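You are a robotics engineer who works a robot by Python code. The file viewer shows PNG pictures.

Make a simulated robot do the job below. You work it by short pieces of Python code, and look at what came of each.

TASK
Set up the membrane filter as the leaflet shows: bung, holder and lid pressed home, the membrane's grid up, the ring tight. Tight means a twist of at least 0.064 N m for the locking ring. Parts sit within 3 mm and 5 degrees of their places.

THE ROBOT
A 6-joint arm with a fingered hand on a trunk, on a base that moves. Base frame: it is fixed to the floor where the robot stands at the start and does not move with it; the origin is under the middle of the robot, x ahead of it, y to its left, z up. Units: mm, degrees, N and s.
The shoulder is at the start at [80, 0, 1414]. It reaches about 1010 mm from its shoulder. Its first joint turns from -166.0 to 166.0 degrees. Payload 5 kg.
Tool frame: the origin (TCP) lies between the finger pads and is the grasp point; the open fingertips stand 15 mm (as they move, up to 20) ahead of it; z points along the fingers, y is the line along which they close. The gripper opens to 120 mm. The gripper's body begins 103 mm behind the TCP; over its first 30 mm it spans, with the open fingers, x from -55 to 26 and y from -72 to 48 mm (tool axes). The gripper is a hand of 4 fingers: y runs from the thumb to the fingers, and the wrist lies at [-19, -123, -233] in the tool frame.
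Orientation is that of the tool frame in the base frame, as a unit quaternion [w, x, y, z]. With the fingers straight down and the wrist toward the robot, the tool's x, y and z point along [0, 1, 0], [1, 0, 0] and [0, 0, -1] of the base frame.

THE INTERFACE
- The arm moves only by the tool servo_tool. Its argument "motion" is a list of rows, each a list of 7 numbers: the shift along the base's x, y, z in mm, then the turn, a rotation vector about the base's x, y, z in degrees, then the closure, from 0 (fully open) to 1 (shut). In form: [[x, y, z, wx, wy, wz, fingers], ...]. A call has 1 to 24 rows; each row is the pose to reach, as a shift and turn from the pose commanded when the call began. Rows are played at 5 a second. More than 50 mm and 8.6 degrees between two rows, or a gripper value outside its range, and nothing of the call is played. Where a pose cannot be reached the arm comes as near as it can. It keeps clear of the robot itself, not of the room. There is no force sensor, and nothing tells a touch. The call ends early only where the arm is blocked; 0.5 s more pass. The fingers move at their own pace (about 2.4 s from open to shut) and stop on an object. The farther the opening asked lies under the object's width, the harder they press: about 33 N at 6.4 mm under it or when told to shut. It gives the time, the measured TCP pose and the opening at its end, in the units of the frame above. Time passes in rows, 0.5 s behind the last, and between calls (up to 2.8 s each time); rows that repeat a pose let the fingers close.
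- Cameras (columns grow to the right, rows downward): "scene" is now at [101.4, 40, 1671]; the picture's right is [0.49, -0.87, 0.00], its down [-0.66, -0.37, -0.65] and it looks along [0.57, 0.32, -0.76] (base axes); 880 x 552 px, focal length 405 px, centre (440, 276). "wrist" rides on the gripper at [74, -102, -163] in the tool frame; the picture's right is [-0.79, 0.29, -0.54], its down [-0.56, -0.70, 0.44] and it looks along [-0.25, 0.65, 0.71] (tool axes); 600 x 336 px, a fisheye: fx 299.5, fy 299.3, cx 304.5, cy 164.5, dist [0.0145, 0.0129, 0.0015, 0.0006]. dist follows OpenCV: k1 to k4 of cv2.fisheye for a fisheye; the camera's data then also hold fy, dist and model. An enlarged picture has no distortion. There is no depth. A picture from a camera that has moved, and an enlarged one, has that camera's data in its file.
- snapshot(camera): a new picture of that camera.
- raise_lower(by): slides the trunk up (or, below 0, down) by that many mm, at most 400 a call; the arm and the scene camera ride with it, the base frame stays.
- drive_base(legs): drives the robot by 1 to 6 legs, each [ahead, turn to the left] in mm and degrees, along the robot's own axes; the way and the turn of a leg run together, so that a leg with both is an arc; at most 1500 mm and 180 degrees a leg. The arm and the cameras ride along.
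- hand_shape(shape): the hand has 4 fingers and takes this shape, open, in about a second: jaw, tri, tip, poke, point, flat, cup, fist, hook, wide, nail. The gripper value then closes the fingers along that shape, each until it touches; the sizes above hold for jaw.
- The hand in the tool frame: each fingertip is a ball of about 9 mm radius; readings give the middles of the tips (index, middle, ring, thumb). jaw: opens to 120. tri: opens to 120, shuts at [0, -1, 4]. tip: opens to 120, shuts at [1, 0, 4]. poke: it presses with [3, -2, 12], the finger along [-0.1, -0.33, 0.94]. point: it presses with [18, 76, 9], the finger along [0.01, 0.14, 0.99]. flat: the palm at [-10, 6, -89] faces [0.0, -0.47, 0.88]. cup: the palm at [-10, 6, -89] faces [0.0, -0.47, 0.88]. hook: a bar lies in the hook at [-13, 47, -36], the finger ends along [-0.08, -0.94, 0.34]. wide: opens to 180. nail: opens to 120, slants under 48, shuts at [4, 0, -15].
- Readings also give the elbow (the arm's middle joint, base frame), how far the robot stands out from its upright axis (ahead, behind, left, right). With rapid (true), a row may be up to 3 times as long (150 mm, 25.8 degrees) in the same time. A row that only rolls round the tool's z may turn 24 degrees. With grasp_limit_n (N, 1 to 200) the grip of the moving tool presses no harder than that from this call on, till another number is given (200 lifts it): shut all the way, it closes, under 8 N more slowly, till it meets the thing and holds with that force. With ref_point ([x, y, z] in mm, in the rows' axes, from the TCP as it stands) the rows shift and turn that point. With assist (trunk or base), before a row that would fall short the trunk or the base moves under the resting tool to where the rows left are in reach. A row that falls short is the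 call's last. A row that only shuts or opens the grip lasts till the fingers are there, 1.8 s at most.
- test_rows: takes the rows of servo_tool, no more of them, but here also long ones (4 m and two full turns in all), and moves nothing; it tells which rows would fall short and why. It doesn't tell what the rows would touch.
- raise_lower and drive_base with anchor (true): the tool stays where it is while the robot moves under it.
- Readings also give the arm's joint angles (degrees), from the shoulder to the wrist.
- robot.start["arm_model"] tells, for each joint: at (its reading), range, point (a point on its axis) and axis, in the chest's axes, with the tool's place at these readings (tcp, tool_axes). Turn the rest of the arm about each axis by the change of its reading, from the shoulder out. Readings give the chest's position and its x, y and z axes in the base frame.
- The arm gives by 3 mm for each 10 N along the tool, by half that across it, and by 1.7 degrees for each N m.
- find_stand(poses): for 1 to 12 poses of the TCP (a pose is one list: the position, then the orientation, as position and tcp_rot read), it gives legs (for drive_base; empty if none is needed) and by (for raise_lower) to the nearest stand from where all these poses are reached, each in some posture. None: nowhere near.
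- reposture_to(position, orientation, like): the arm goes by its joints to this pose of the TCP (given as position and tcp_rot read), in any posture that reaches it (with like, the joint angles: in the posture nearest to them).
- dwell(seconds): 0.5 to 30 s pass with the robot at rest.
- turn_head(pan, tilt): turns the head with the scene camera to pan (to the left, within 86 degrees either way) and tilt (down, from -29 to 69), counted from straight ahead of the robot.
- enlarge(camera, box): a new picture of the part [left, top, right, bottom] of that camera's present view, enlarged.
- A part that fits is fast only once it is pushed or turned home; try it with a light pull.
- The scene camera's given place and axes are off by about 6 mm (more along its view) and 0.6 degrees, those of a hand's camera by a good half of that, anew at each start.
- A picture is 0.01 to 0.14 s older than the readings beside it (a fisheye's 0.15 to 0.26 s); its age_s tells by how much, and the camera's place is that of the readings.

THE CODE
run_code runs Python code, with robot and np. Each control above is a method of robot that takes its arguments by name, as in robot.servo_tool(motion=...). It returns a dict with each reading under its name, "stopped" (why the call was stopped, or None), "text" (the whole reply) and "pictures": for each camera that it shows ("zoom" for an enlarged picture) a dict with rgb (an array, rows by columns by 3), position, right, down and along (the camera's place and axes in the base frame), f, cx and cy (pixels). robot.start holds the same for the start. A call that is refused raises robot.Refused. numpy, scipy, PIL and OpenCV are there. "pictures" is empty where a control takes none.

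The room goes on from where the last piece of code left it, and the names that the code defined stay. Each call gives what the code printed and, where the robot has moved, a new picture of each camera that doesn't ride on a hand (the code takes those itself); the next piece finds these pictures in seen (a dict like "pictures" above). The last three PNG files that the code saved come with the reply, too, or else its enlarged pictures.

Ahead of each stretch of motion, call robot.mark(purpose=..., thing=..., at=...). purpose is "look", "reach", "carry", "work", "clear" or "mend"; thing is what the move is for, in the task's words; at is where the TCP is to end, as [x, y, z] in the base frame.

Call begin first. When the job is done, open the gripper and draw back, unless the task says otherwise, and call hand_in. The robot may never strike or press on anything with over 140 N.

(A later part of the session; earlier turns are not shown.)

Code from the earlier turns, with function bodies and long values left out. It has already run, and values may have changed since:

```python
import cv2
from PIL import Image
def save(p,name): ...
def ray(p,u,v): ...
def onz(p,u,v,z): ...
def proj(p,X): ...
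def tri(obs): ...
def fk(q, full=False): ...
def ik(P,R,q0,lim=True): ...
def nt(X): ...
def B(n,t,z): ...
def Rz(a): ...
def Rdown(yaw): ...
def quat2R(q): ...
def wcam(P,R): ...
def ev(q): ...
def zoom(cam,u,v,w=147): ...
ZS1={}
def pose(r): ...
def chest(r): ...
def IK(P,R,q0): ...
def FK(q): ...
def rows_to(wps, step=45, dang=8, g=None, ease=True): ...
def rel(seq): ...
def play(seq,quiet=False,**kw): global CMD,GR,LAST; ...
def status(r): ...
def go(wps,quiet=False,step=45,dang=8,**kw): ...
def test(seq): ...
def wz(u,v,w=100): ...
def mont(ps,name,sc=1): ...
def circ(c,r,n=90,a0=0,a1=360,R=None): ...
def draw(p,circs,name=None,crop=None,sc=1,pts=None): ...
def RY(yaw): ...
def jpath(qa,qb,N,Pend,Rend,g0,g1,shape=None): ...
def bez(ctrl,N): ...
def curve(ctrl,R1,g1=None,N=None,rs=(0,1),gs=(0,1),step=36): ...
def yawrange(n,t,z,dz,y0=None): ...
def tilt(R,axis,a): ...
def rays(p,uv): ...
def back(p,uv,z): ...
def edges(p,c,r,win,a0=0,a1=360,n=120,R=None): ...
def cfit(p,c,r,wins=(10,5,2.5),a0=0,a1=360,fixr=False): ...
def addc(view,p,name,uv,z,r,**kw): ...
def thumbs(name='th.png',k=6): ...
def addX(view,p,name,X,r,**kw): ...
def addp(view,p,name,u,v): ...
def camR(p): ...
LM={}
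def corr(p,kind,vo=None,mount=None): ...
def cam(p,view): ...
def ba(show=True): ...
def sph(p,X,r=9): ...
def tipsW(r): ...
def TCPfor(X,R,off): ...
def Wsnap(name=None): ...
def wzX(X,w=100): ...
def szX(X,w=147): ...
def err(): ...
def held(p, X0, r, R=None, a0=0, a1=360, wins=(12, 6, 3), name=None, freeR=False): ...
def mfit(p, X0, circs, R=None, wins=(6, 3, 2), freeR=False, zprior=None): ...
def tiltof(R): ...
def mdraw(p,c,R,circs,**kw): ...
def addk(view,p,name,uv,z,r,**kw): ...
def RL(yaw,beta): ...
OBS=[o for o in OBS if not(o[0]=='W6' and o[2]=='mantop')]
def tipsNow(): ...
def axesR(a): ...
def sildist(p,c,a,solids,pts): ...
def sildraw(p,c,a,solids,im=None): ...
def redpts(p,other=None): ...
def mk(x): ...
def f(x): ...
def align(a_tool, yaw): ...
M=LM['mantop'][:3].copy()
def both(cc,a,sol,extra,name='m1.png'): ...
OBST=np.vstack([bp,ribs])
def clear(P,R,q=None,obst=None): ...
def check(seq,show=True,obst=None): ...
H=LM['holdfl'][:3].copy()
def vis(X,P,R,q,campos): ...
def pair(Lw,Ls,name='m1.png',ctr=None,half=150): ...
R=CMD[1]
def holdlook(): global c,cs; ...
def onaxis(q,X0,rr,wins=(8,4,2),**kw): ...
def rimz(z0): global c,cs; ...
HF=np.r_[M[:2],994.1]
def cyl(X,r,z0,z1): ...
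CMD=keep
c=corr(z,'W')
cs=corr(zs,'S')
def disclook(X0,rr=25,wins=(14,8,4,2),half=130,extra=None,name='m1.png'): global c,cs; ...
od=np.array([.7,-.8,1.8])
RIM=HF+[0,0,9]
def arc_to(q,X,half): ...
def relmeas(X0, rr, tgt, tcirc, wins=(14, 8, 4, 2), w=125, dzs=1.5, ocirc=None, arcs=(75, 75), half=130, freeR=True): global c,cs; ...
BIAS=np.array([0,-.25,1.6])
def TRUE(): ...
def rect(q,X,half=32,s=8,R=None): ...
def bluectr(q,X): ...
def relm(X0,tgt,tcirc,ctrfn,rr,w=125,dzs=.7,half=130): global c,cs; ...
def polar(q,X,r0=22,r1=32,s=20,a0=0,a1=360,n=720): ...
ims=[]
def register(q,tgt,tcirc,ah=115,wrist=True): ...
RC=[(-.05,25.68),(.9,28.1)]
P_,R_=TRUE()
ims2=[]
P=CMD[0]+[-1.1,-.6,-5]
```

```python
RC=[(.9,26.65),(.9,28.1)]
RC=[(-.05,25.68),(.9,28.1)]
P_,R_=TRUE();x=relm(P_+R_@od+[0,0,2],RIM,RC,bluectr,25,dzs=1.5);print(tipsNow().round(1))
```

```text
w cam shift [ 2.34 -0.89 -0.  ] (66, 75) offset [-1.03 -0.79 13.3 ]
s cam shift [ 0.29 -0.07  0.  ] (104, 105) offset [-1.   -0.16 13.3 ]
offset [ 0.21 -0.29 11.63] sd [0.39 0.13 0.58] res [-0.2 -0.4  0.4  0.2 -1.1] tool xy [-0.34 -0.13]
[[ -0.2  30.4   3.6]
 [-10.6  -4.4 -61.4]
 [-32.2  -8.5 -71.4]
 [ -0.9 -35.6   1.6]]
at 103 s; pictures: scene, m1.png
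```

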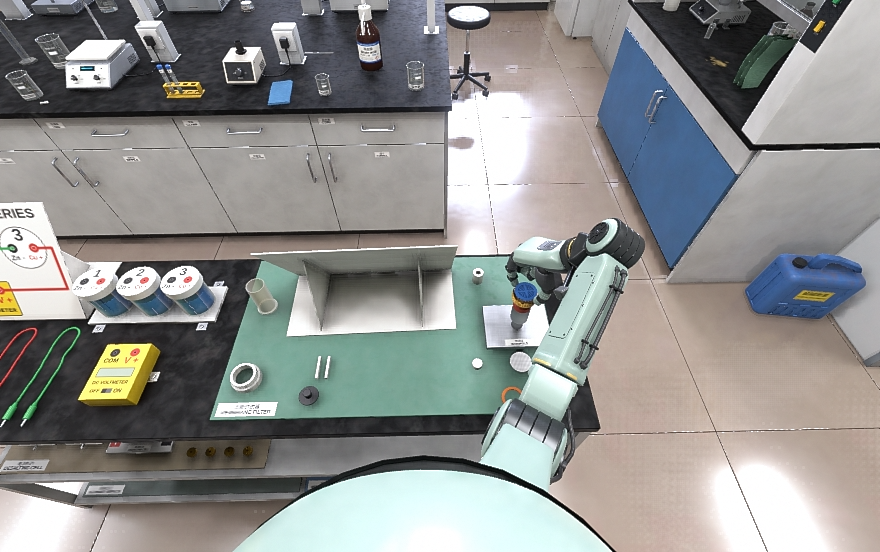

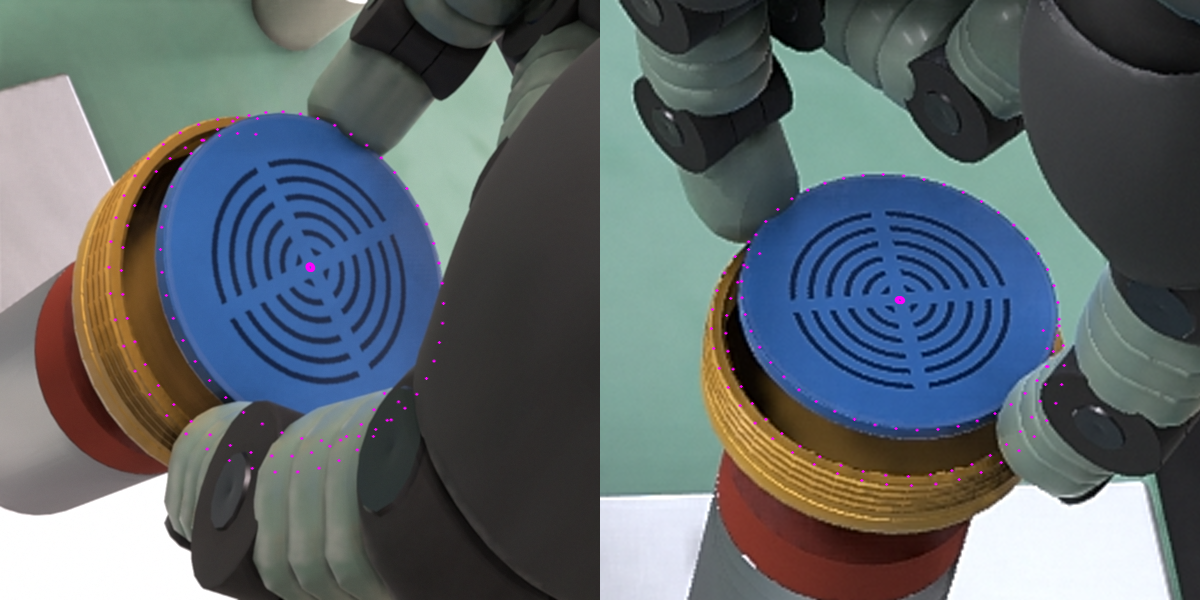

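```python
P=CMD[0]+R@np.array([.2,.5,0])
r=play([(P,R,1.),(P,R,.44)])
```

```text
t 104.4 pos [ 879.6   73.6 1018.1] err [0.1 0.6 3.5] rot err [ 0.22 -0.06 -0.17] w 67.5 tips [[-0.3, 42.9, 5.0], [-10.9, -4.3, -56.4], [-33.7, -8.1, -65.9], [-0.1, -43.8, 3.1]] q [31.5, 28.7, 0.0, 84.1, 35.4, -97.9, -62.0] chest [212.9, 73.8, 1492.9]
at 104 s; pictures: scene
```

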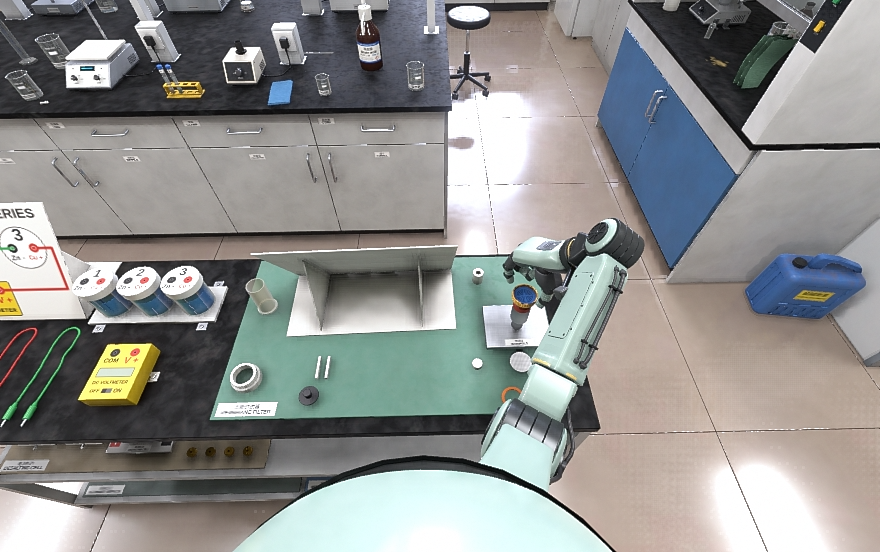

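```python
x=relm(HF+[0,0,3],RIM,RC,lambda q,X:X,25)
```

```text
w cam shift [ 0.36 -1.21 -0.01] (103, 107) offset [ 0.  0. -6.]
s cam shift [-0.01 -0.06 -0.  ] (129, 131) offset [ 0.  0. -6.]
offset [ 0.  0. -6.] sd [0.33 0.11 0.48] res [-0. -0. -0.  0. -0.] tool xy [-0.  0.]
at 104 s; pictures: m1.png
```

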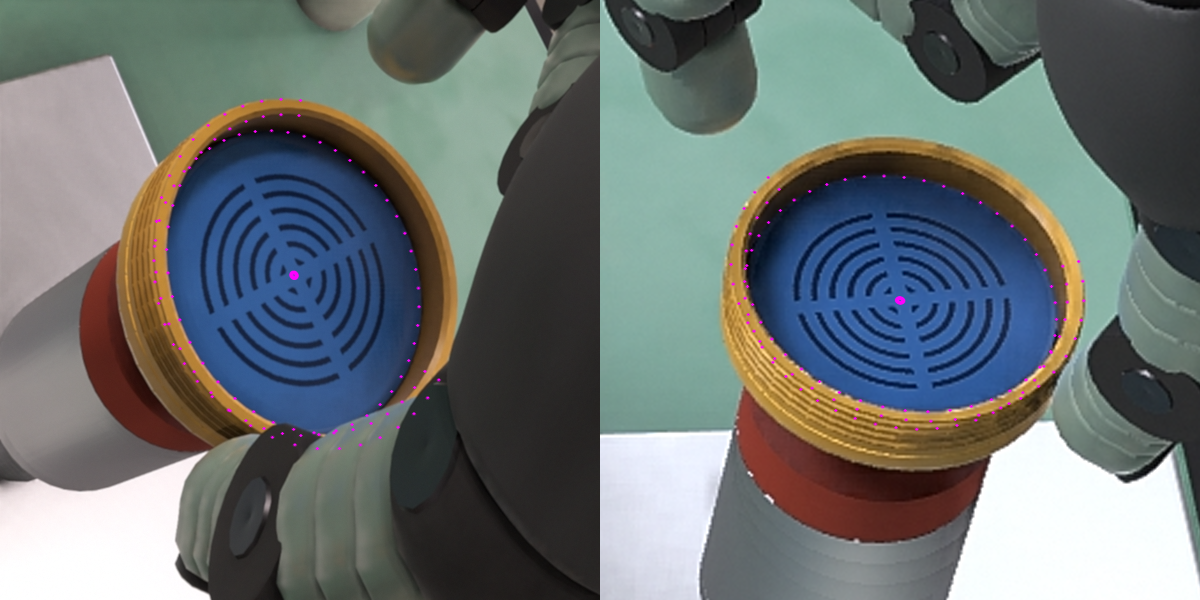

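```python
ASM=np.vstack([cyl(M,21,870,985),cyl(M,28.3,985,1004)])
cS=corr(ZS1['man'],'S');pl=[onz(cS,*uv,870.5) for uv in ((262,461),(683,449),(620,195),(233,205))];print([nt(x) for x in pl])
PLATE=np.array([pl[i]+(pl[(i+1)%4]-pl[i])*s for i in range(4) for s in np.linspace(0,1,30)])
ALL=np.vstack([OBST,ASM,PLATE])
ME=LM['memb'][:3].copy()
for yaw in (-90,-80,-70,-60,-50,55,70):
    Pm=TCPfor(ME-[0,0,.6],RY(yaw),[.4,-2,4.1]);q,e=IK(Pm,RY(yaw),[15,15,0,100,0,-80,-yaw]);Ph=np.r_[M[:2],1016];q2,e2=IK(Ph,RY(yaw),q)
    print(yaw,round(e,1),clear(Pm,RY(yaw),q,ALL),clear(Pm+[0,0,100],RY(yaw),None,ALL),vis(ME,Pm,RY(yaw),q,cs['position']),'| holder',round(e2,1),clear(Ph,RY(yaw),q2),vis(RIM,Ph,RY(yaw),q2,cs['position']))
```

```text
[array([ 801., -115.,  870.]), array([ 802., -273.,  870.]), array([ 921., -272.,  870.]), array([ 919., -115.,  870.])]
-90 0.0 (np.float64(28.736287288706237), np.int64(13)) (np.float64(52.411249947807306), np.int64(0)) (-7, 6) | holder 0.0 (np.float64(61.370509238334876), np.int64(0)) (11, 16)
-80 0.0 (np.float64(22.88068112274329), np.int64(14)) (np.float64(55.43586174031478), np.int64(8)) (-10, 6) | holder 0.0 (np.float64(48.648088927712195), np.int64(0)) (17, 16)
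-70 0.0 (np.float64(15.496646800809557), np.int64(14)) (np.float64(46.445421173947665), np.int64(8)) (-13, 6) | holder 0.0 (np.float64(42.738201299425114), np.int64(0)) (15, 6)
-60 0.0 (np.float64(8.415731554852698), np.int64(14)) (np.float64(37.42955883679841), np.int64(8)) (-17, 5) | holder 0.0 (np.float64(45.53434854247966), np.int64(0)) (14, 6)
-50 0.0 (np.float64(2.0282614361771127), np.int64(14)) (np.float64(28.723552285191168), np.int64(8)) (-37, 3) | holder 0.0 (np.float64(56.079764879887094), np.int64(0)) (1, 25)
55 0.0 (np.float64(3.7938586135181573), np.int64(14)) (np.float64(12.34915766425248), np.int64(9)) (21, 15) | holder 0.0 (np.float64(89.95457299236448), np.int64(8)) (30, 13)
70 0.0 (np.float64(12.848861309852339), np.int64(7)) (np.float64(22.628120197200225), np.int64(9)) (20, 15) | holder 0.0 (np.float64(89.25865509244663), np.int64(8)) (30, 15)
at 104 s; pictures: none, as the robot has not moved
```

```python
R5=RY(72);GM=TCPfor(ME-[0,0,.6],R5,[.3,-2,4.1])-BIAS
robot.mark(purpose='reach',thing='membrane',at=GM.round().tolist())
P=CMD[0].copy()
seq=curve([P+[0,0,25],GM+B(-30,0,210),GM+B(-45,0,70),GM+B(-6,0,20)],R5,N=13,rs=(.05,.7))
ok,w=check(seq,True,ALL)
```

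```text
[ 855. -193. 1024.] [ 32.  28.  86.  35. -99. -61.] e 0.0 clear 9 14 step 12 0.0 0.44
[ 842. -193. 1032.] [  33.   28.   88.   37. -103.  -63.] e 0.0 clear 14 14 step 15 3.0 0.44
[ 825. -192. 1036.] [  34.   27.   90.   38. -106.  -66.] e 0.0 clear 19 14 step 18 3.6 0.44
[ 805. -191. 1036.] [  35.   26.   92.   40. -110.  -69.] e 0.0 clear 24 14 step 20 4.1 0.44
[ 784. -191. 1029.] [  36.   25.   93.   41. -113.  -73.] e 0.0 clear 33 14 step 22 4.4 0.44
[ 765. -190. 1016.] [  37.   23.   93.   41. -115.  -79.] e 0.0 clear 48 14 step 23 4.7 0.44
[ 751. -189.  997.] [  37.   22.   91.   41. -115.  -85.] e 4.0 clear 42 9 step 23 4.8 0.44
[ 743. -189.  976.] [  37.   22.   88.   40. -115.  -91.] e 5.2 clear 37 9 step 23 4.7 0.44
[ 740. -189.  954.] [  37.   22.   85.   39. -115.  -95.] e 0.0 clear 36 9 step 22 2.8 0.44
[ 741. -189.  934.] [  37.   21.   82.   38. -112.  -98.] e 0.0 clear 34 7 step 20 0.0 0.44
[ 745. -189.  917.] [  37.   22.   79.   37. -110.  -99.] e 0.0 clear 27 7 step 18 0.0 0.44
[ 751. -189.  903.] [  37.   22.   75.   37. -107. -101.] e 0.0 clear 22 7 step 15 0.0 0.44
[ 757. -189.  893.] [  36.   23.   73.   36. -105. -102.] e 0.0 clear 16 7 step 12 0.0 0.44
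ok False worst clearance 9
at 104 s; pictures: none, as the robot has not moved
```

```python
seq=curve([P+[0,0,25],GM+B(-25,0,200),GM+B(-40,0,60),GM+B(-5,0,19)],R5,N=13,rs=(.25,.92))
ok,w=check(seq,False,ALL)
if ok: r=play(seq)
```

```text
ok True worst clearance 9
t 107.5 pos [779.4  46.3 893.2] err [-0.3 -0.2  1.2] rot err [-0.12 -0.23 -0.09] w 67.6 tips [[-0.3, 42.9, 5.0], [-10.9, -4.3, -56.4], [-33.7, -8.1, -65.9], [-0.1, -43.8, 3.1]] q [35.9, 22.8, 0.0, 72.7, 36.3, -105.2, -101.5] chest [213.0, 73.8, 1492.9]
at 107 s; pictures: scene
```

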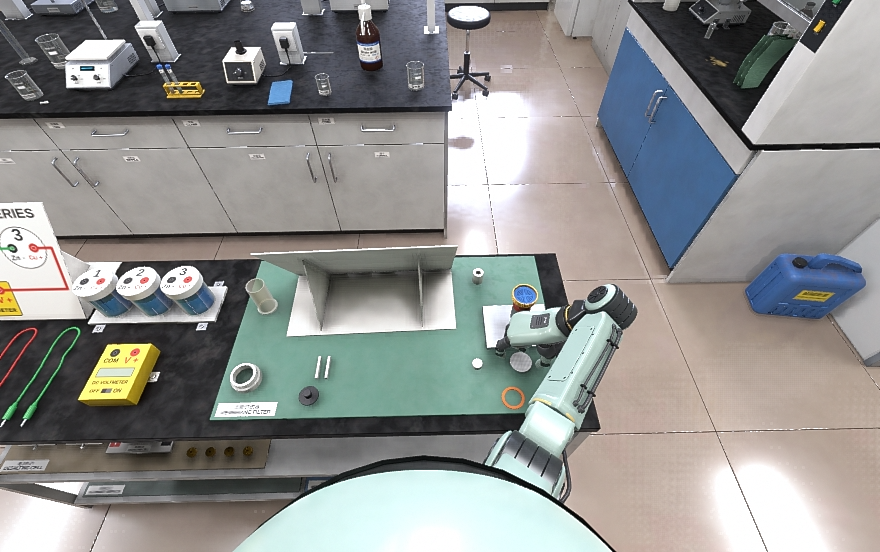

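```python
o=disclook(ME,25.2);print(tipsNow().round(1));P_,R_=TRUE()
print('cam vs cmd',(R_.T@(wzX(ME)['position']-P_)).round(1))
print(cfit(c,o[0][0],25.2,wins=(3,2))[1],cfit(cs,o[1][0],25.2,wins=(3,2))[1])
Wsnap('w.png');
```

```text
w [782.64  44.8  871.08] tilt [0.3  0.37] (92, 99) tool [-3.17 -1.42 22.13]
s [783.86  45.94 871.09] tilt [0.26 0.27] (119, 120) tool [-4.38 -0.26 22.13]
[[  0.2  42.5   4. ]
 [-10.3  -4.4 -57. ]
 [-32.4  -8.2 -67. ]
 [  0.3 -44.5   2. ]]
cam vs cmd [  74.9 -101.4 -162.7]
25.07002307944124 25.116420783416775
at 107 s; pictures: scene, m1.png, w.png
```

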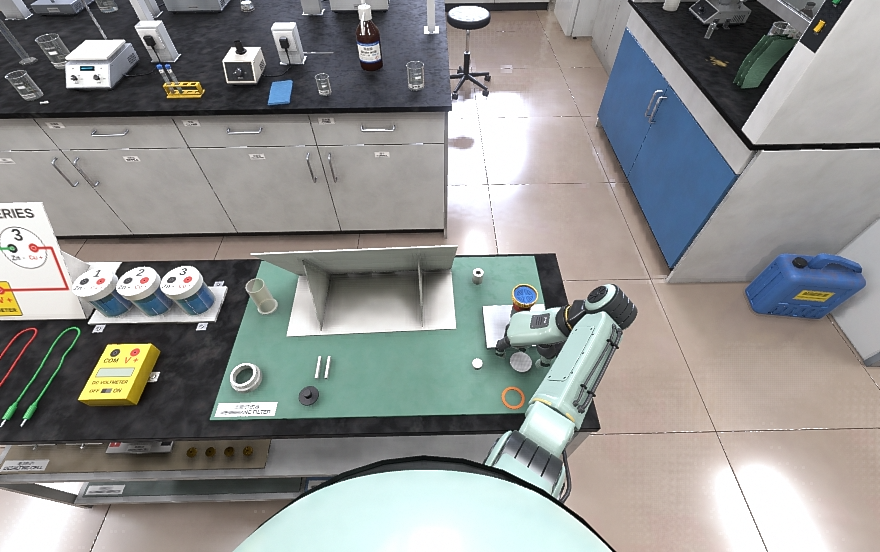

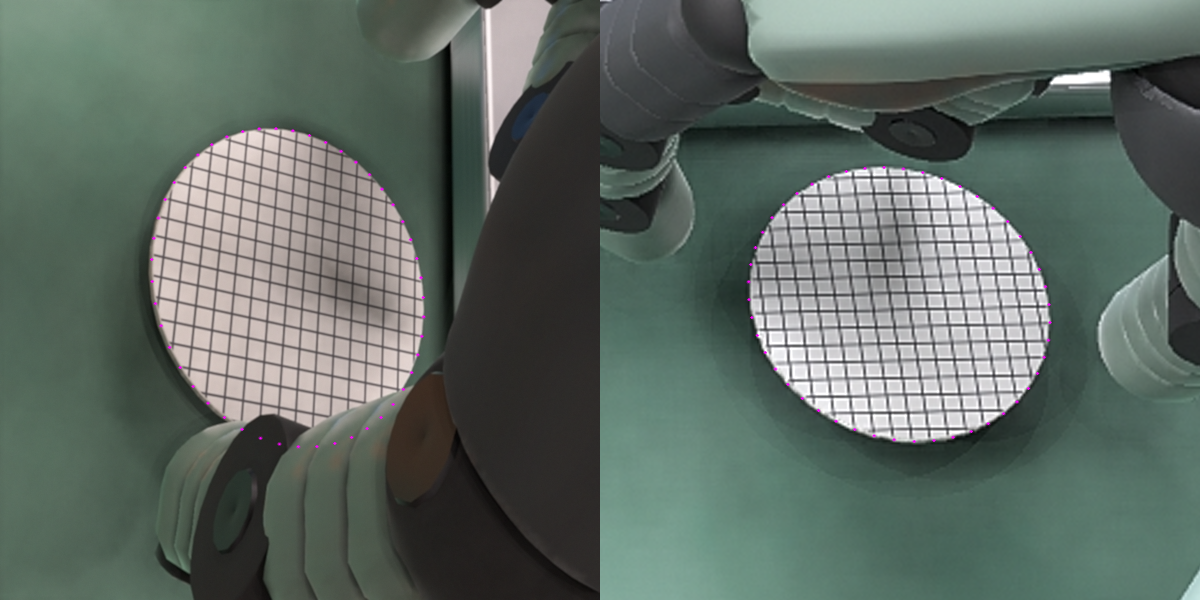

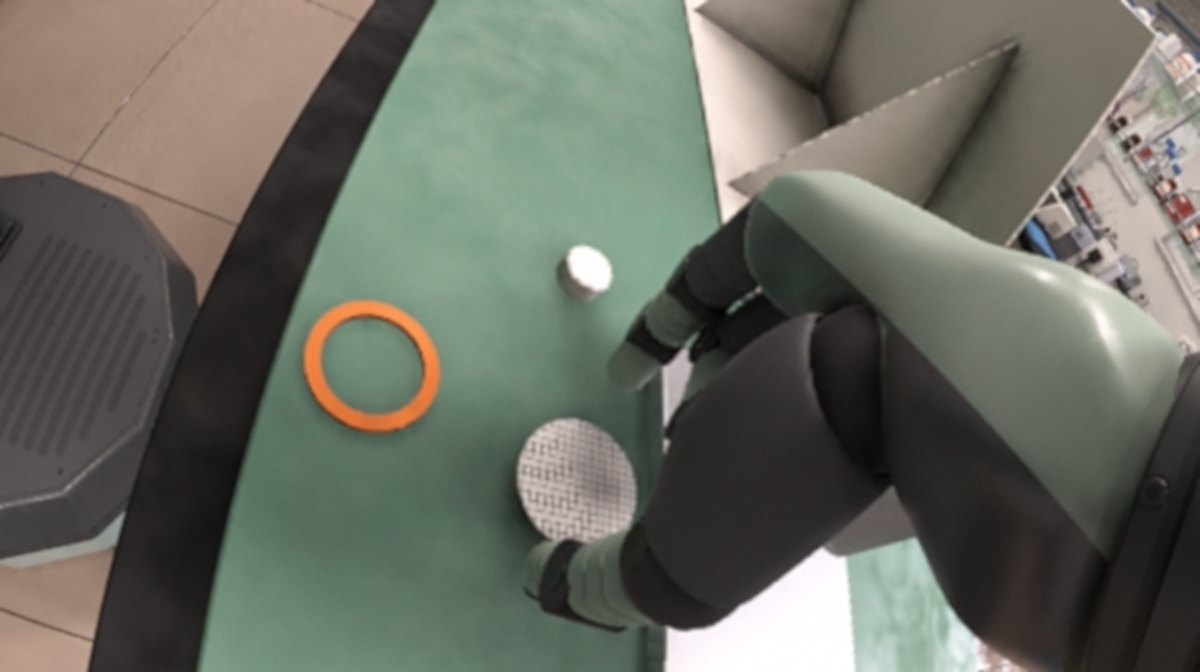

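```python
GA=LM['gasin'][:3].copy();zg=wzX(GA);cg=corr(zg,'W')
og=cfit(cg,GA,19.4,wins=(12,6,3));og2=cfit(cg,og[0],25,wins=(6,3,2));print(og[0],og[1],og2[0],og2[1])
draw(cg,[(og[0],og[1]),(og[0],og2[1]),(og[0]-[0,0,2.5],og[1])],'m2.png')
X=np.array([783.7,45.1,871.1]);GM=TCPfor(X-[0,0,.5],R5,[.0,-1.6,4.1])-BIAS
r=play(curve([GM+[0,0,6],GM],R5,N=4)+[(GM,R5,1.),(GM,R5,1.)],grasp_limit_n=2)
```

```text
[696.66336745  46.39122593 860.84905038] 19.46498462853378 [696.66545819  46.39680528 860.84905038] 25.028576491668314
t 110.2 pos [782.7  46.4 875.1] err [-1.  -0.5  2. ] rot err [-0.12 -0.23 -0.09] w 45.2 tips [[-0.5, 31.9, 5.6], [-10.2, -4.2, -60.7], [-33.1, -8.0, -69.6], [-0.9, -34.1, 4.1]] q [35.9, 23.6, 0.0, 68.4, 35.8, -102.2, -103.6] chest [212.9, 73.8, 1492.9]
at 110 s; pictures: scene, m2.png
```

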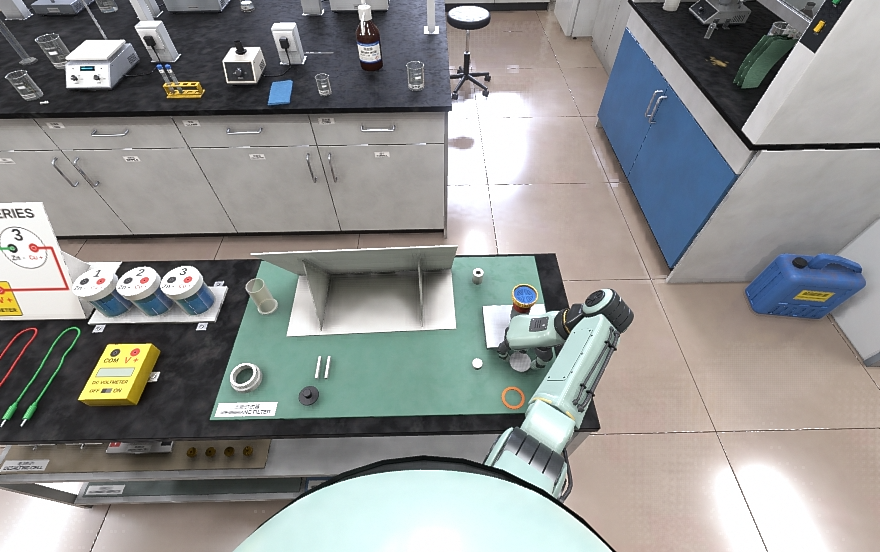

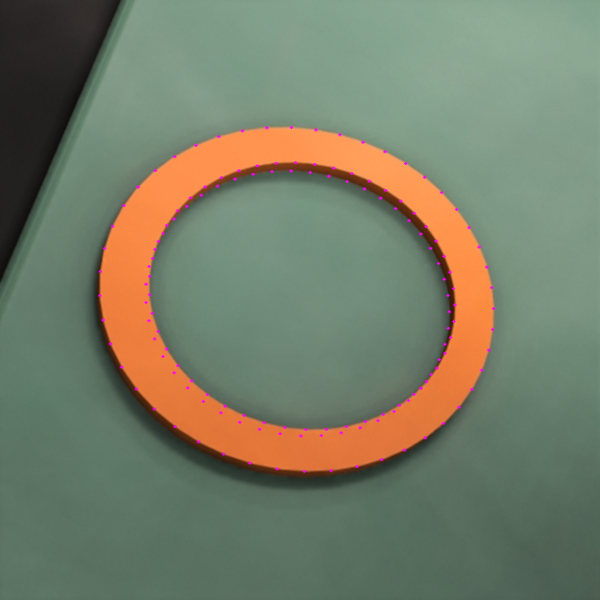

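```python
o=disclook(X,25.1);print(tipsNow().round(1))
```

```text
w [782.87  47.77 871.1 ] tilt [0.1  0.72] (70, 73) tool [-0.13  1.38  4.  ]
s [784.27  47.62 871.1 ] tilt [-0.07  0.45] (99, 104) tool [-1.53  1.25  4.  ]
[[  0.1  32.1   3.1]
 [-10.3  -4.8 -61.9]
 [-32.4  -8.6 -70.9]
 [  0.4 -34.    3.1]]
at 110 s; pictures: scene, m1.png
```

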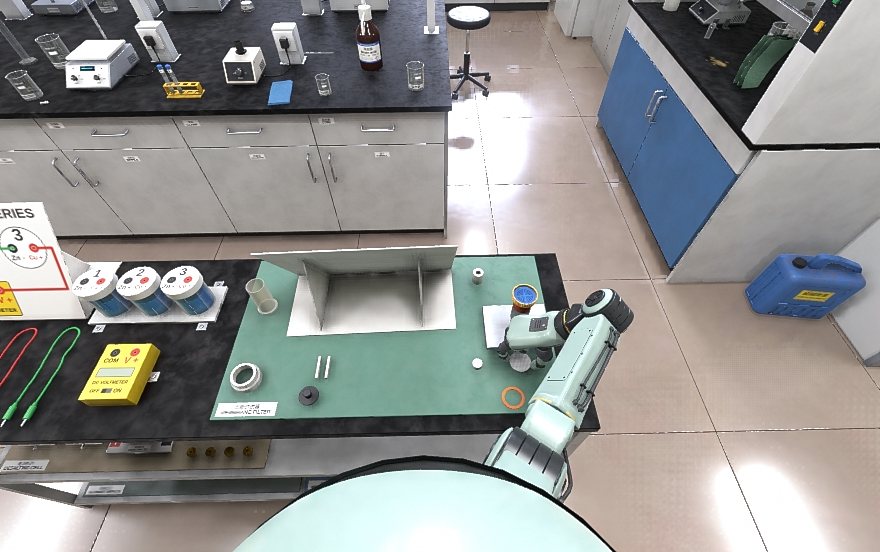

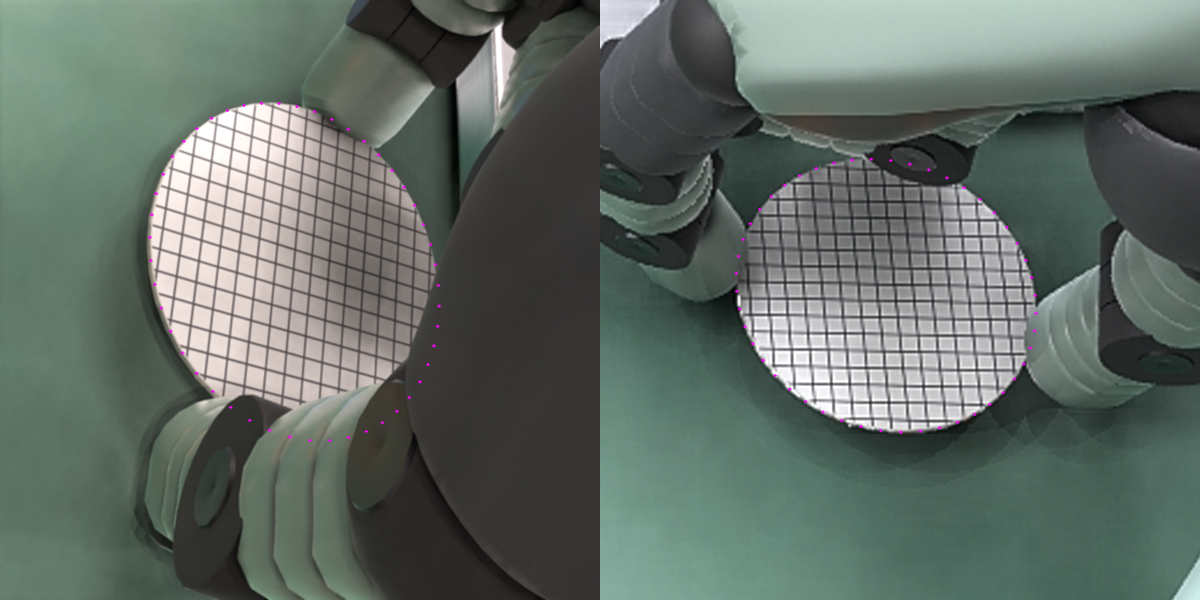

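```python
P=CMD[0].copy();robot.mark(purpose='carry',thing='membrane',at=[880,72,1016])
r=play([(P+B(-a_,0,k),R5,1.) for a_,k in ((0,2),(1,6),(4,13))])
P_,R_=TRUE();om=np.array([-.4,.5,3.6]);o=disclook(P_+R_@om,25.1)
```

```text
t 111.3 pos [779.7  46.1 888. ] err [-0.2  0.3  1.9] rot err [-0.12 -0.34 -0.09] w 43.4 tips [[-0.5, 31.9, 5.6], [-10.2, -4.2, -60.7], [-32.9, -8.2, -70.3], [-0.9, -34.1, 4.1]] q [36.1, 23.0, 0.0, 71.5, 36.1, -104.3, -102.3] chest [212.8, 73.8, 1492.9]
w [778.46  45.07 884.1 ] tilt [-0.09 -0.1 ] (65, 68) tool [ 1.25 -1.04  3.89]
s [779.88  46.27 884.1 ] tilt [-0.16  0.67] (100, 103) tool [-0.15  0.18  3.9 ]
at 111 s; pictures: scene, m1.png
```

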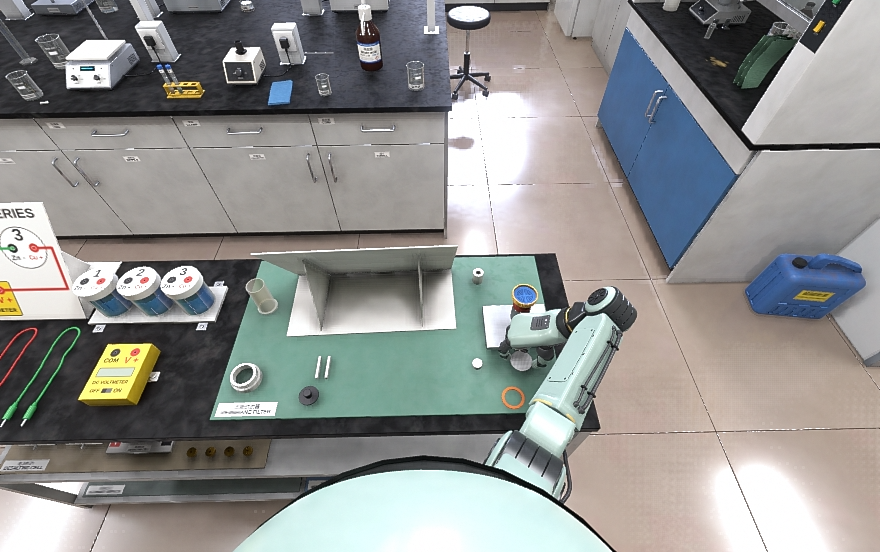

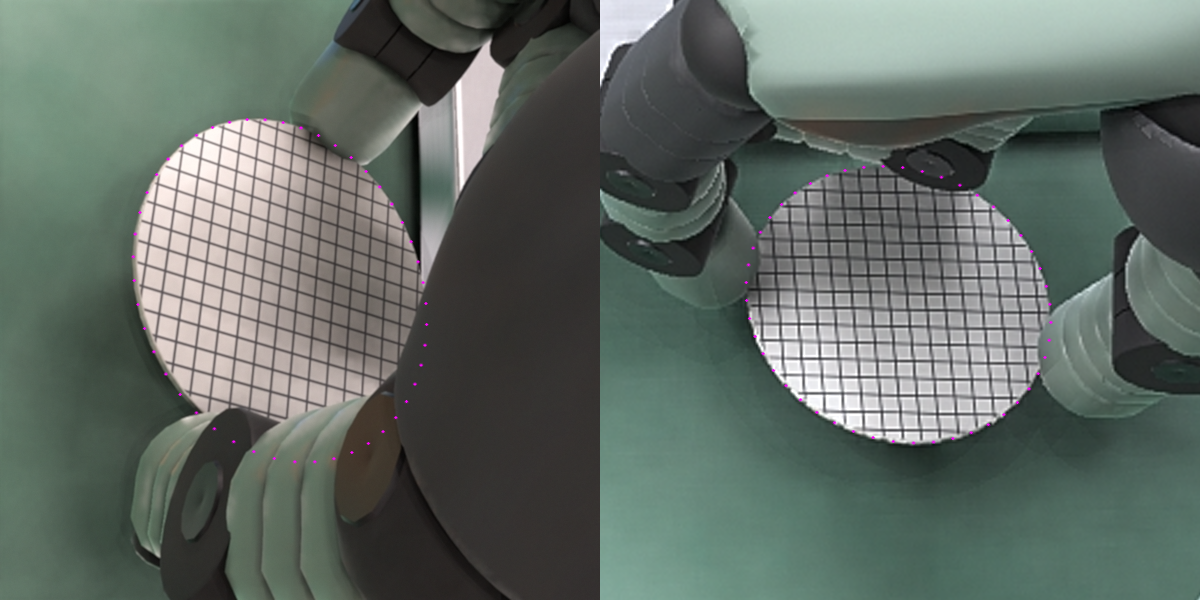

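```python
R6=RY(55);T=TCPfor(RIM+[0,0,13],R6,om)-BIAS
seq=curve([CMD[0]+B(-35,0,70),CMD[0]+B(-10,0,190),T+B(-15,0,22),T],R6,N=13,rs=(.15,.6))
ok,w=check(seq,True,ALL)
if ok and w>3: r=play(seq)
```

```text
[ 753. -190.  897.] [  36.   23.   74.   36. -106. -101.] e 0.0 clear 19 7 step 12 0.0 1.0
[ 749. -190.  911.] [  37.   22.   77.   37. -109. -100.] e 0.0 clear 24 7 step 15 0.0 1.0
[ 746. -190.  928.] [  37.   21.   81.   38. -111.  -97.] e 0.0 clear 28 7 step 18 1.3 1.0
[ 744. -190.  948.] [  37.   21.   85.   39. -112.  -92.] e 0.0 clear 27 9 step 20 3.1 1.0
[ 747. -190.  970.] [  38.   21.   89.   40. -113.  -87.] e 0.0 clear 27 9 step 22 3.4 1.0
[ 753. -190.  992.] [  38.   21.   92.   40. -113.  -82.] e 0.0 clear 34 9 step 23 3.6 1.0
[ 764. -191. 1012.] [  37.   22.   94.   41. -113.  -77.] e 0.0 clear 46 14 step 23 3.6 1.0
[ 781. -191. 1027.] [  36.   24.   93.   41. -112.  -74.] e 0.0 clear 33 14 step 23 2.0 1.0
[ 801. -192. 1035.] [  35.   27.   90.   40. -112.  -73.] e 0.0 clear 26 14 step 22 0.0 1.0
[ 821. -193. 1036.] [  34.   29.   86.   40. -110.  -73.] e 0.0 clear 20 14 step 20 0.0 1.0
[ 838. -193. 1033.] [  33.   31.   83.   39. -108.  -74.] e 0.0 clear 16 14 step 18 0.0 1.0
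[ 852. -194. 1026.] [  32.   33.   79.   39. -106.  -75.] e 0.0 clear 11 14 step 15 0.0 1.0
[ 860. -194. 1018.] [  32.   33.   76.   38. -104.  -76.] e 0.0 clear 7 13 step 12 0.0 1.0
ok True worst clearance 7
t 114.4 pos [ 878.6   70.9 1020.2] err [-0.4 -1.2  2.1] rot err [0.13 0.1  0.11] w 43.4 tips [[-0.5, 31.9, 5.6], [-10.2, -4.2, -60.7], [-32.9, -8.2, -70.3], [-0.9, -34.1, 4.1]] q [31.7, 33.7, 0.0, 76.1, 38.3, -104.2, -75.6] chest [213.0, 73.8, 1492.9]
at 114 s; pictures: scene
```

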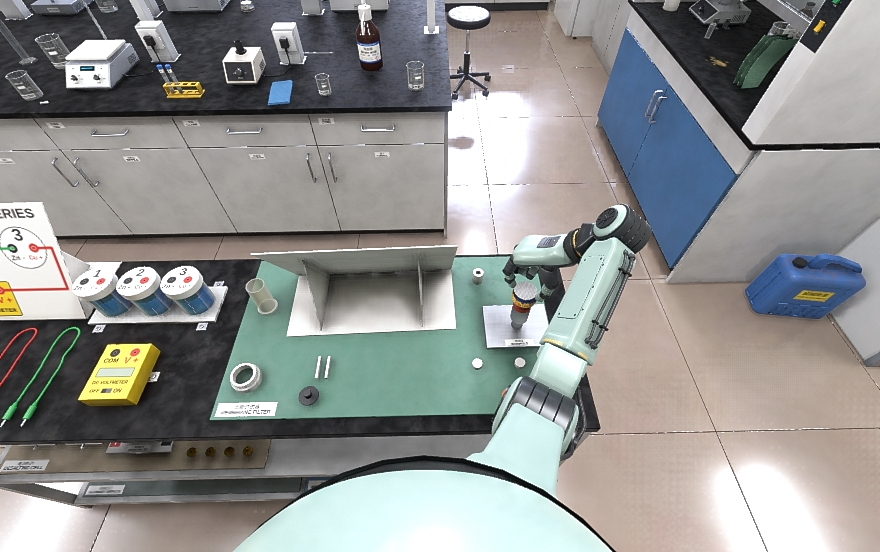

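```python
def edgectr(rr,th=0):
    def fn(q,X):
        Xa=cfit(q,X,rr,wins=(14,8,4) if q['f']<2000 else (6,3),fixr=True)[0]
        a=np.degrees(np.arctan2(*(q['position']-Xa)[1::-1]))
        h=mfit(q,Xa,[(0,rr,a+85,a+275),(-th,rr,a-85,a+85)],wins=(4,3,2),zprior=Xa[2]);print('   n',h[2]);return h[0]
    return fn
P_,R_=TRUE();x=relm(P_+R_@om,RIM,RC,edgectr(25.05,.6),25.05,dzs=1.5)
```

```text
n (60, 67)
w cam shift [ 0.95  0.55 -0.  ] (73, 83) offset [ 1.13  0.81 13.  ]
   n (95, 102)
s cam shift [ 0.1  -0.08 -0.  ] (117, 118) offset [ 1.36  0.68 13.  ]
offset [ 0.99  0.7  13.31] sd [0.24 0.14 0.42] res [ 0.1 -0.2  0.   0.4  0.2] tool xy [-0.73  0.96]
at 114 s; pictures: m1.png
```

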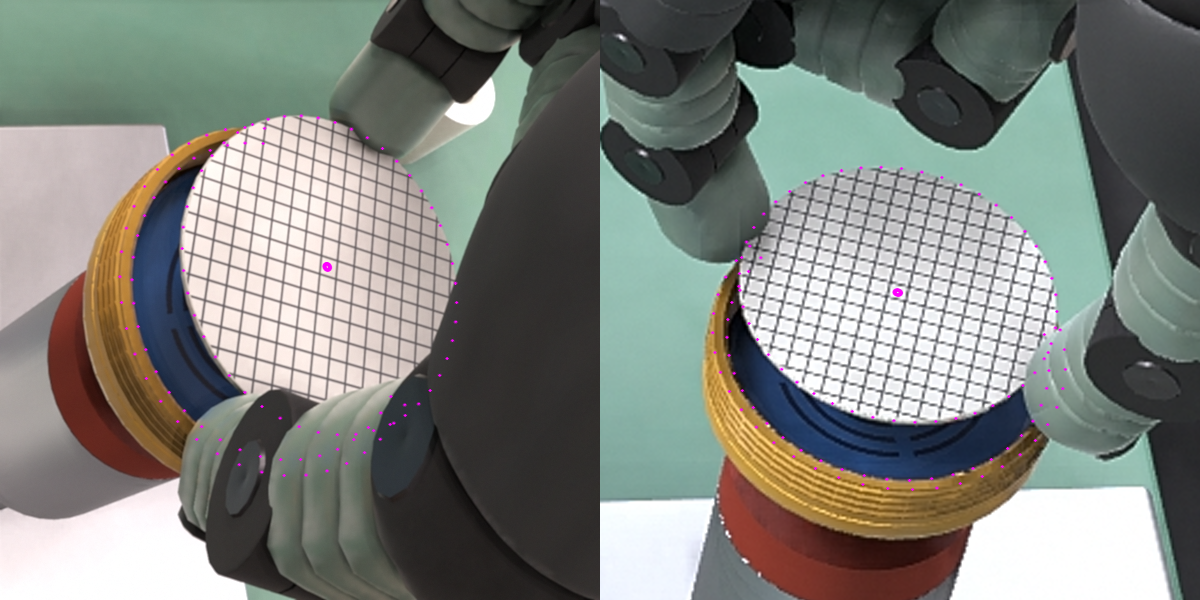

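```python
R=R6;P=CMD[0]+[-.9,-.4,-3.5]
r=play([(P+[0,0,1],R,1.),(P,R,1.)],grasp_limit_n=1.5)
```

```text
t 115.2 pos [ 877.3   70.6 1017.5] err [-0.8 -1.1  2.9] rot err [ 0.11 -0.02  0.11] w 45.1 tips [[-0.5, 31.9, 5.6], [-10.2, -4.2, -60.7], [-32.8, -8.3, -69.0], [-1.1, -33.2, 2.6]] q [31.8, 33.3, 0.0, 76.2, 38.3, -103.8, -75.9] chest [212.9, 73.8, 1492.9]
at 115 s; pictures: scene
```

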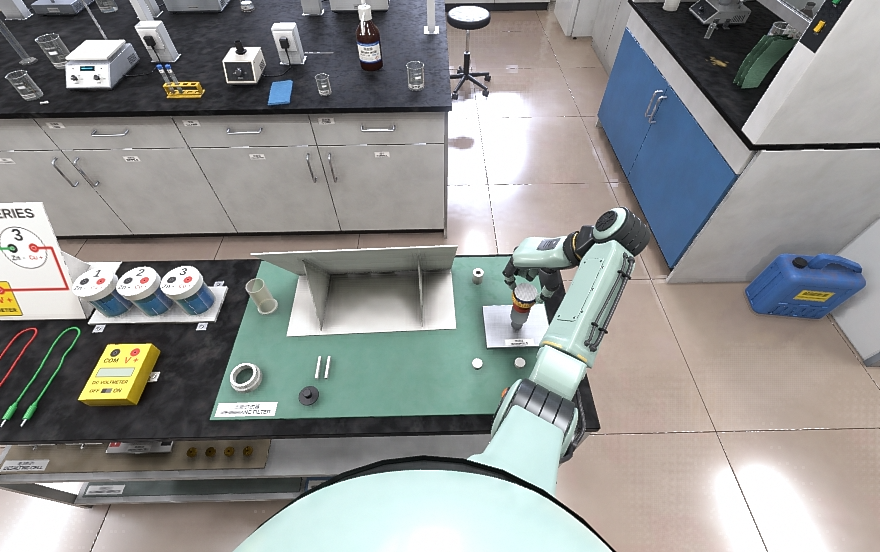

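```python
P_,R_=TRUE();x=relm(P_+R_@om,RIM,RC,edgectr(25.05,.6),25.05,dzs=1.5)
```

```text
n (65, 72)
w cam shift [ 0.62 -0.4   0.  ] (72, 79) offset [ 0.07 -0.3   9.49]
   n (91, 97)
s cam shift [ 0.14 -0.3  -0.  ] (111, 113) offset [ 0.11 -0.37  9.5 ]
offset [-0.03 -0.36  9.65] sd [0.24 0.14 0.42] res [ 0.  -0.  -0.   0.1  0.1] tool xy [-0.09 -0.36]
at 115 s; pictures: m1.png
```

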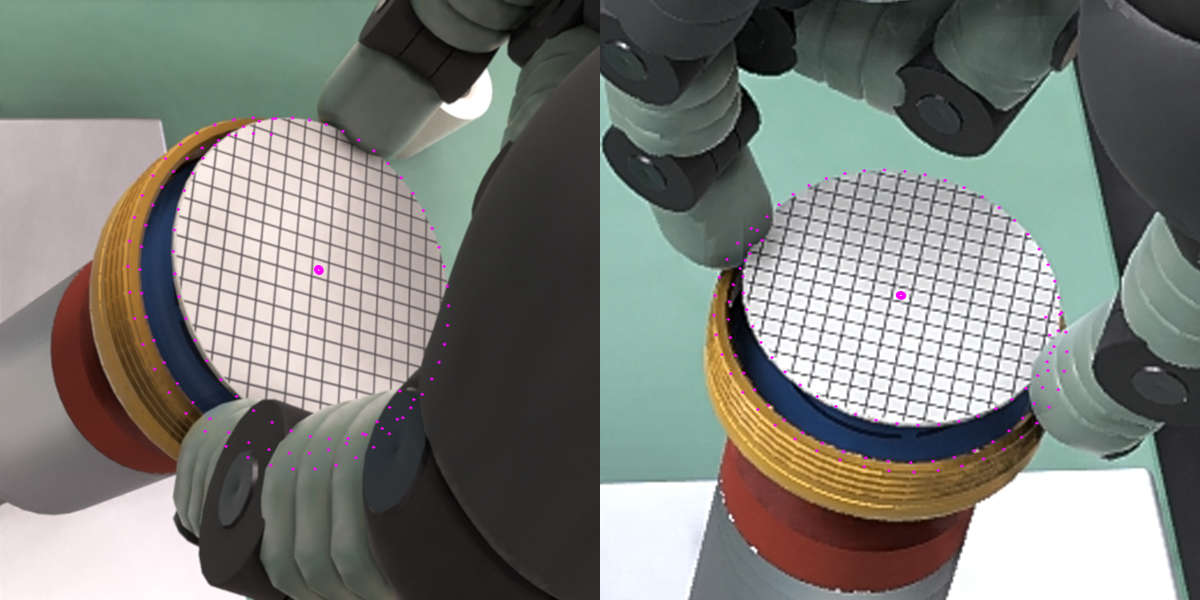

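```python
P=CMD[0]+R@np.array([.1,.5,0])
r=play([(P,R,1.),(P,R,.44)])
```

```text
t 116.7 pos [ 878.    71.8 1016. ] err [-0.1 -0.4  1.4] rot err [ 0.11 -0.02  0.11] w 67.4 tips [[0.3, 42.0, 5.4], [-11.5, -4.9, -56.1], [-34.2, -7.7, -66.1], [0.8, -44.3, 3.6]] q [31.7, 33.3, 0.0, 76.1, 38.3, -103.7, -75.9] chest [212.9, 73.8, 1492.9]
at 117 s; pictures: scene
```

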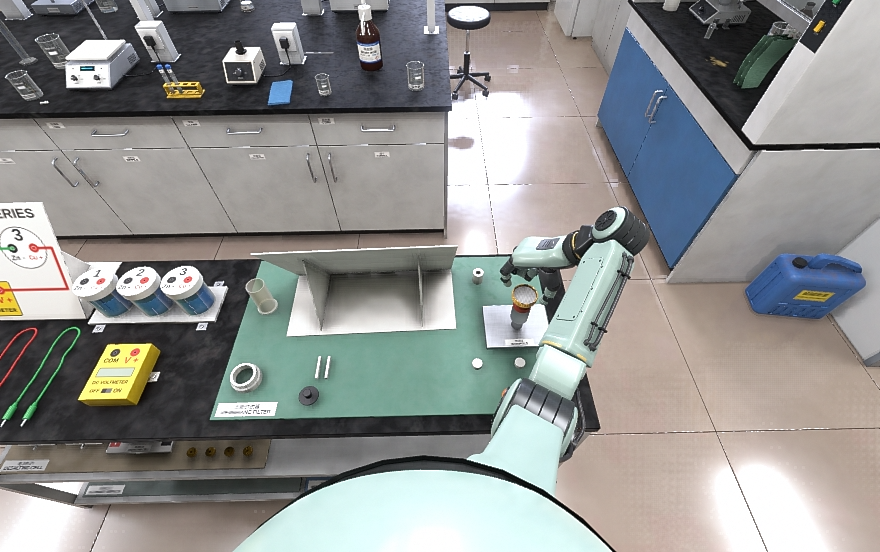

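```python
x=relm(HF+[0,0,4],RIM,RC,lambda q,X:X,25)
```

```text
w cam shift [ 1.11  0.43 -0.  ] (93, 100) offset [ 0.  0. -5.]
s cam shift [ 0.11 -0.07 -0.  ] (117, 122) offset [ 0.  0. -5.]
offset [-0. -0. -5.] sd [0.22 0.13 0.39] res [-0.  0.  0.  0.  0.] tool xy [ 0. -0.]
at 117 s; pictures: m1.png
```

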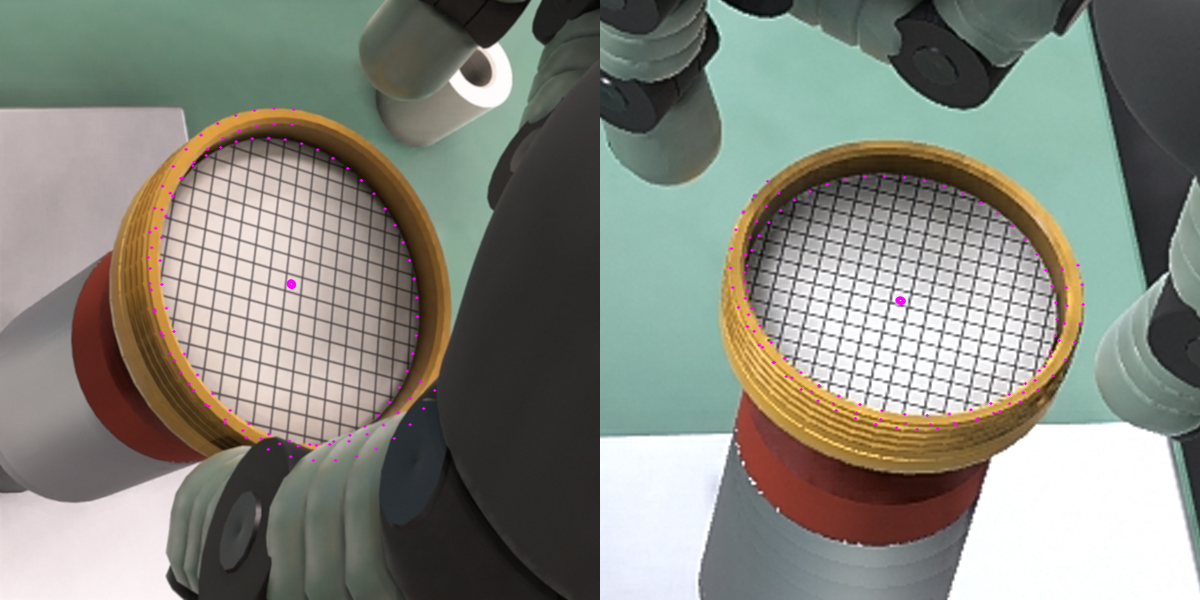

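```python
GA=np.array([697.8,47.2,860.4]);R7=RY(50)
robot.mark(purpose='reach',thing='gasket',at=[698,47,856])
r=robot.hand_shape(shape='nail');LAST=r;GR=0.;status(r)
P=CMD[0].copy();G=GA+[0,0,24]
seq=curve([P+[0,0,35],G+B(30,0,190),G+B(0,0,80),G],R7,N=12)
gs=[0,.1,.2,.3,.4,.5,.58,.58,.58,.58,.58,.58];seq=[(a_,b_,g) for (a_,b_,_),g in zip(seq,gs)]
ok,w=check(seq,True,ALL)
if ok: r=play(seq,grasp_limit_n=5)
```

```text
t 117.6 pos [ 878.    71.8 1016. ] err [-0.1 -0.4  1.4] rot err [ 0.11 -0.02  0.11] w 110.6 tips [[0.2, 63.8, 4.3], [-11.5, -4.9, -56.1], [-34.2, -7.7, -66.1], [-0.9, -69.3, 1.8]] q [31.7, 33.3, 0.0, 76.1, 38.3, -103.7, -75.9] chest [212.9, 73.8, 1492.9]
[ 852. -192. 1027.] [  32.   32.   80.   39. -106.  -74.] e 0.0 clear 12 14 step 15 0.3 0
[ 834. -189. 1036.] [  33.   30.   85.   39. -108.  -72.] e 0.0 clear 20 14 step 20 0.3 0.1
[ 811. -184. 1040.] [  34.   27.   90.   40. -111.  -71.] e 0.0 clear 29 14 step 24 0.4 0.2
[ 785. -180. 1038.] [  35.   24.   96.   41. -113.  -70.] e 0.0 clear 42 14 step 27 0.5 0.3
[ 757. -175. 1030.] [  36.   20.  100.   41. -114.  -70.] e 0.0 clear 60 14 step 29 0.5 0.4
[ 732. -170. 1015.] [  38.   16.  104.   41. -114.  -71.] e 0.0 clear 65 9 step 30 0.5 0.5
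[ 711. -167.  993.] [  39.   13.  105.   41. -112.  -74.] e 0.0 clear 66 9 step 30 0.5 0.58
[ 696. -165.  968.] [  40.   10.  105.   40. -110.  -76.] e 0.0 clear 70 9 step 29 0.5 0.58
[ 687. -164.  943.] [  41.    8.  103.   39. -107.  -79.] e 0.0 clear 76 9 step 27 0.5 0.58
[ 682. -164.  920.] [  41.    6.  101.   38. -105.  -81.] e 0.0 clear 81 9 step 24 0.4 0.58
[ 680. -164.  900.] [  41.    5.   98.   38. -102.  -83.] e 0.0 clear 85 9 step 20 0.3 0.58
[ 680. -164.  884.] [  41.    5.   96.   38. -100.  -85.] e 0.0 clear 73 9 step 16 0.3 0.58
ok True worst clearance 12
t 120.7 pos [697.9  46.4 885.5] err [ 0.1 -0.8  1.1] rot err [ 0.11 -0.02  0.11] w 50.3 tips [[1.2, 34.1, -12.6], [-11.5, -4.9, -56.1], [-33.4, -7.8, -65.3], [2.1, -35.6, -13.5]] q [41.6, 5.2, 0.0, 96.0, 37.8, -100.2, -84.8] chest [212.9, 74.0, 1492.9]
at 121 s; pictures: scene
```

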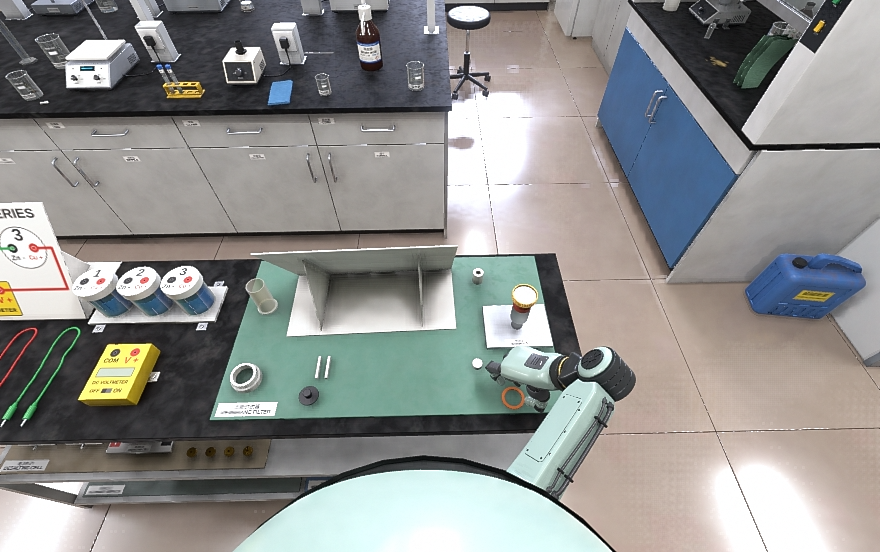

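```python
P_,R_=TRUE();print(tipsNow().round(1))
z=wzX(GA+[0,0,20],170);zs=szX(GA+[0,0,20]);c=corr(z,'W');cs=corr(zs,'S')
for q in (c,cs):
    o=cfit(q,GA,19.45,wins=(10,5,2));print(o[0],o[1],o[3])
mont([z,cv2.resize(zs['rgb'][126:426,290:590],None,fx=2,fy=2,interpolation=cv2.INTER_CUBIC)],'m1.png')
```

```text
[[  1.9  33.7 -14.6]
 [-11.1  -5.3 -57.6]
 [-32.9  -8.2 -66.6]
 [  2.2 -35.8 -15.6]]
[697.52199017  47.26742047 860.4       ] 19.41948142256776 96
[698.40401766  47.65302718 860.4       ] 19.41415916063849 120
at 121 s; pictures: scene, m1.png
```

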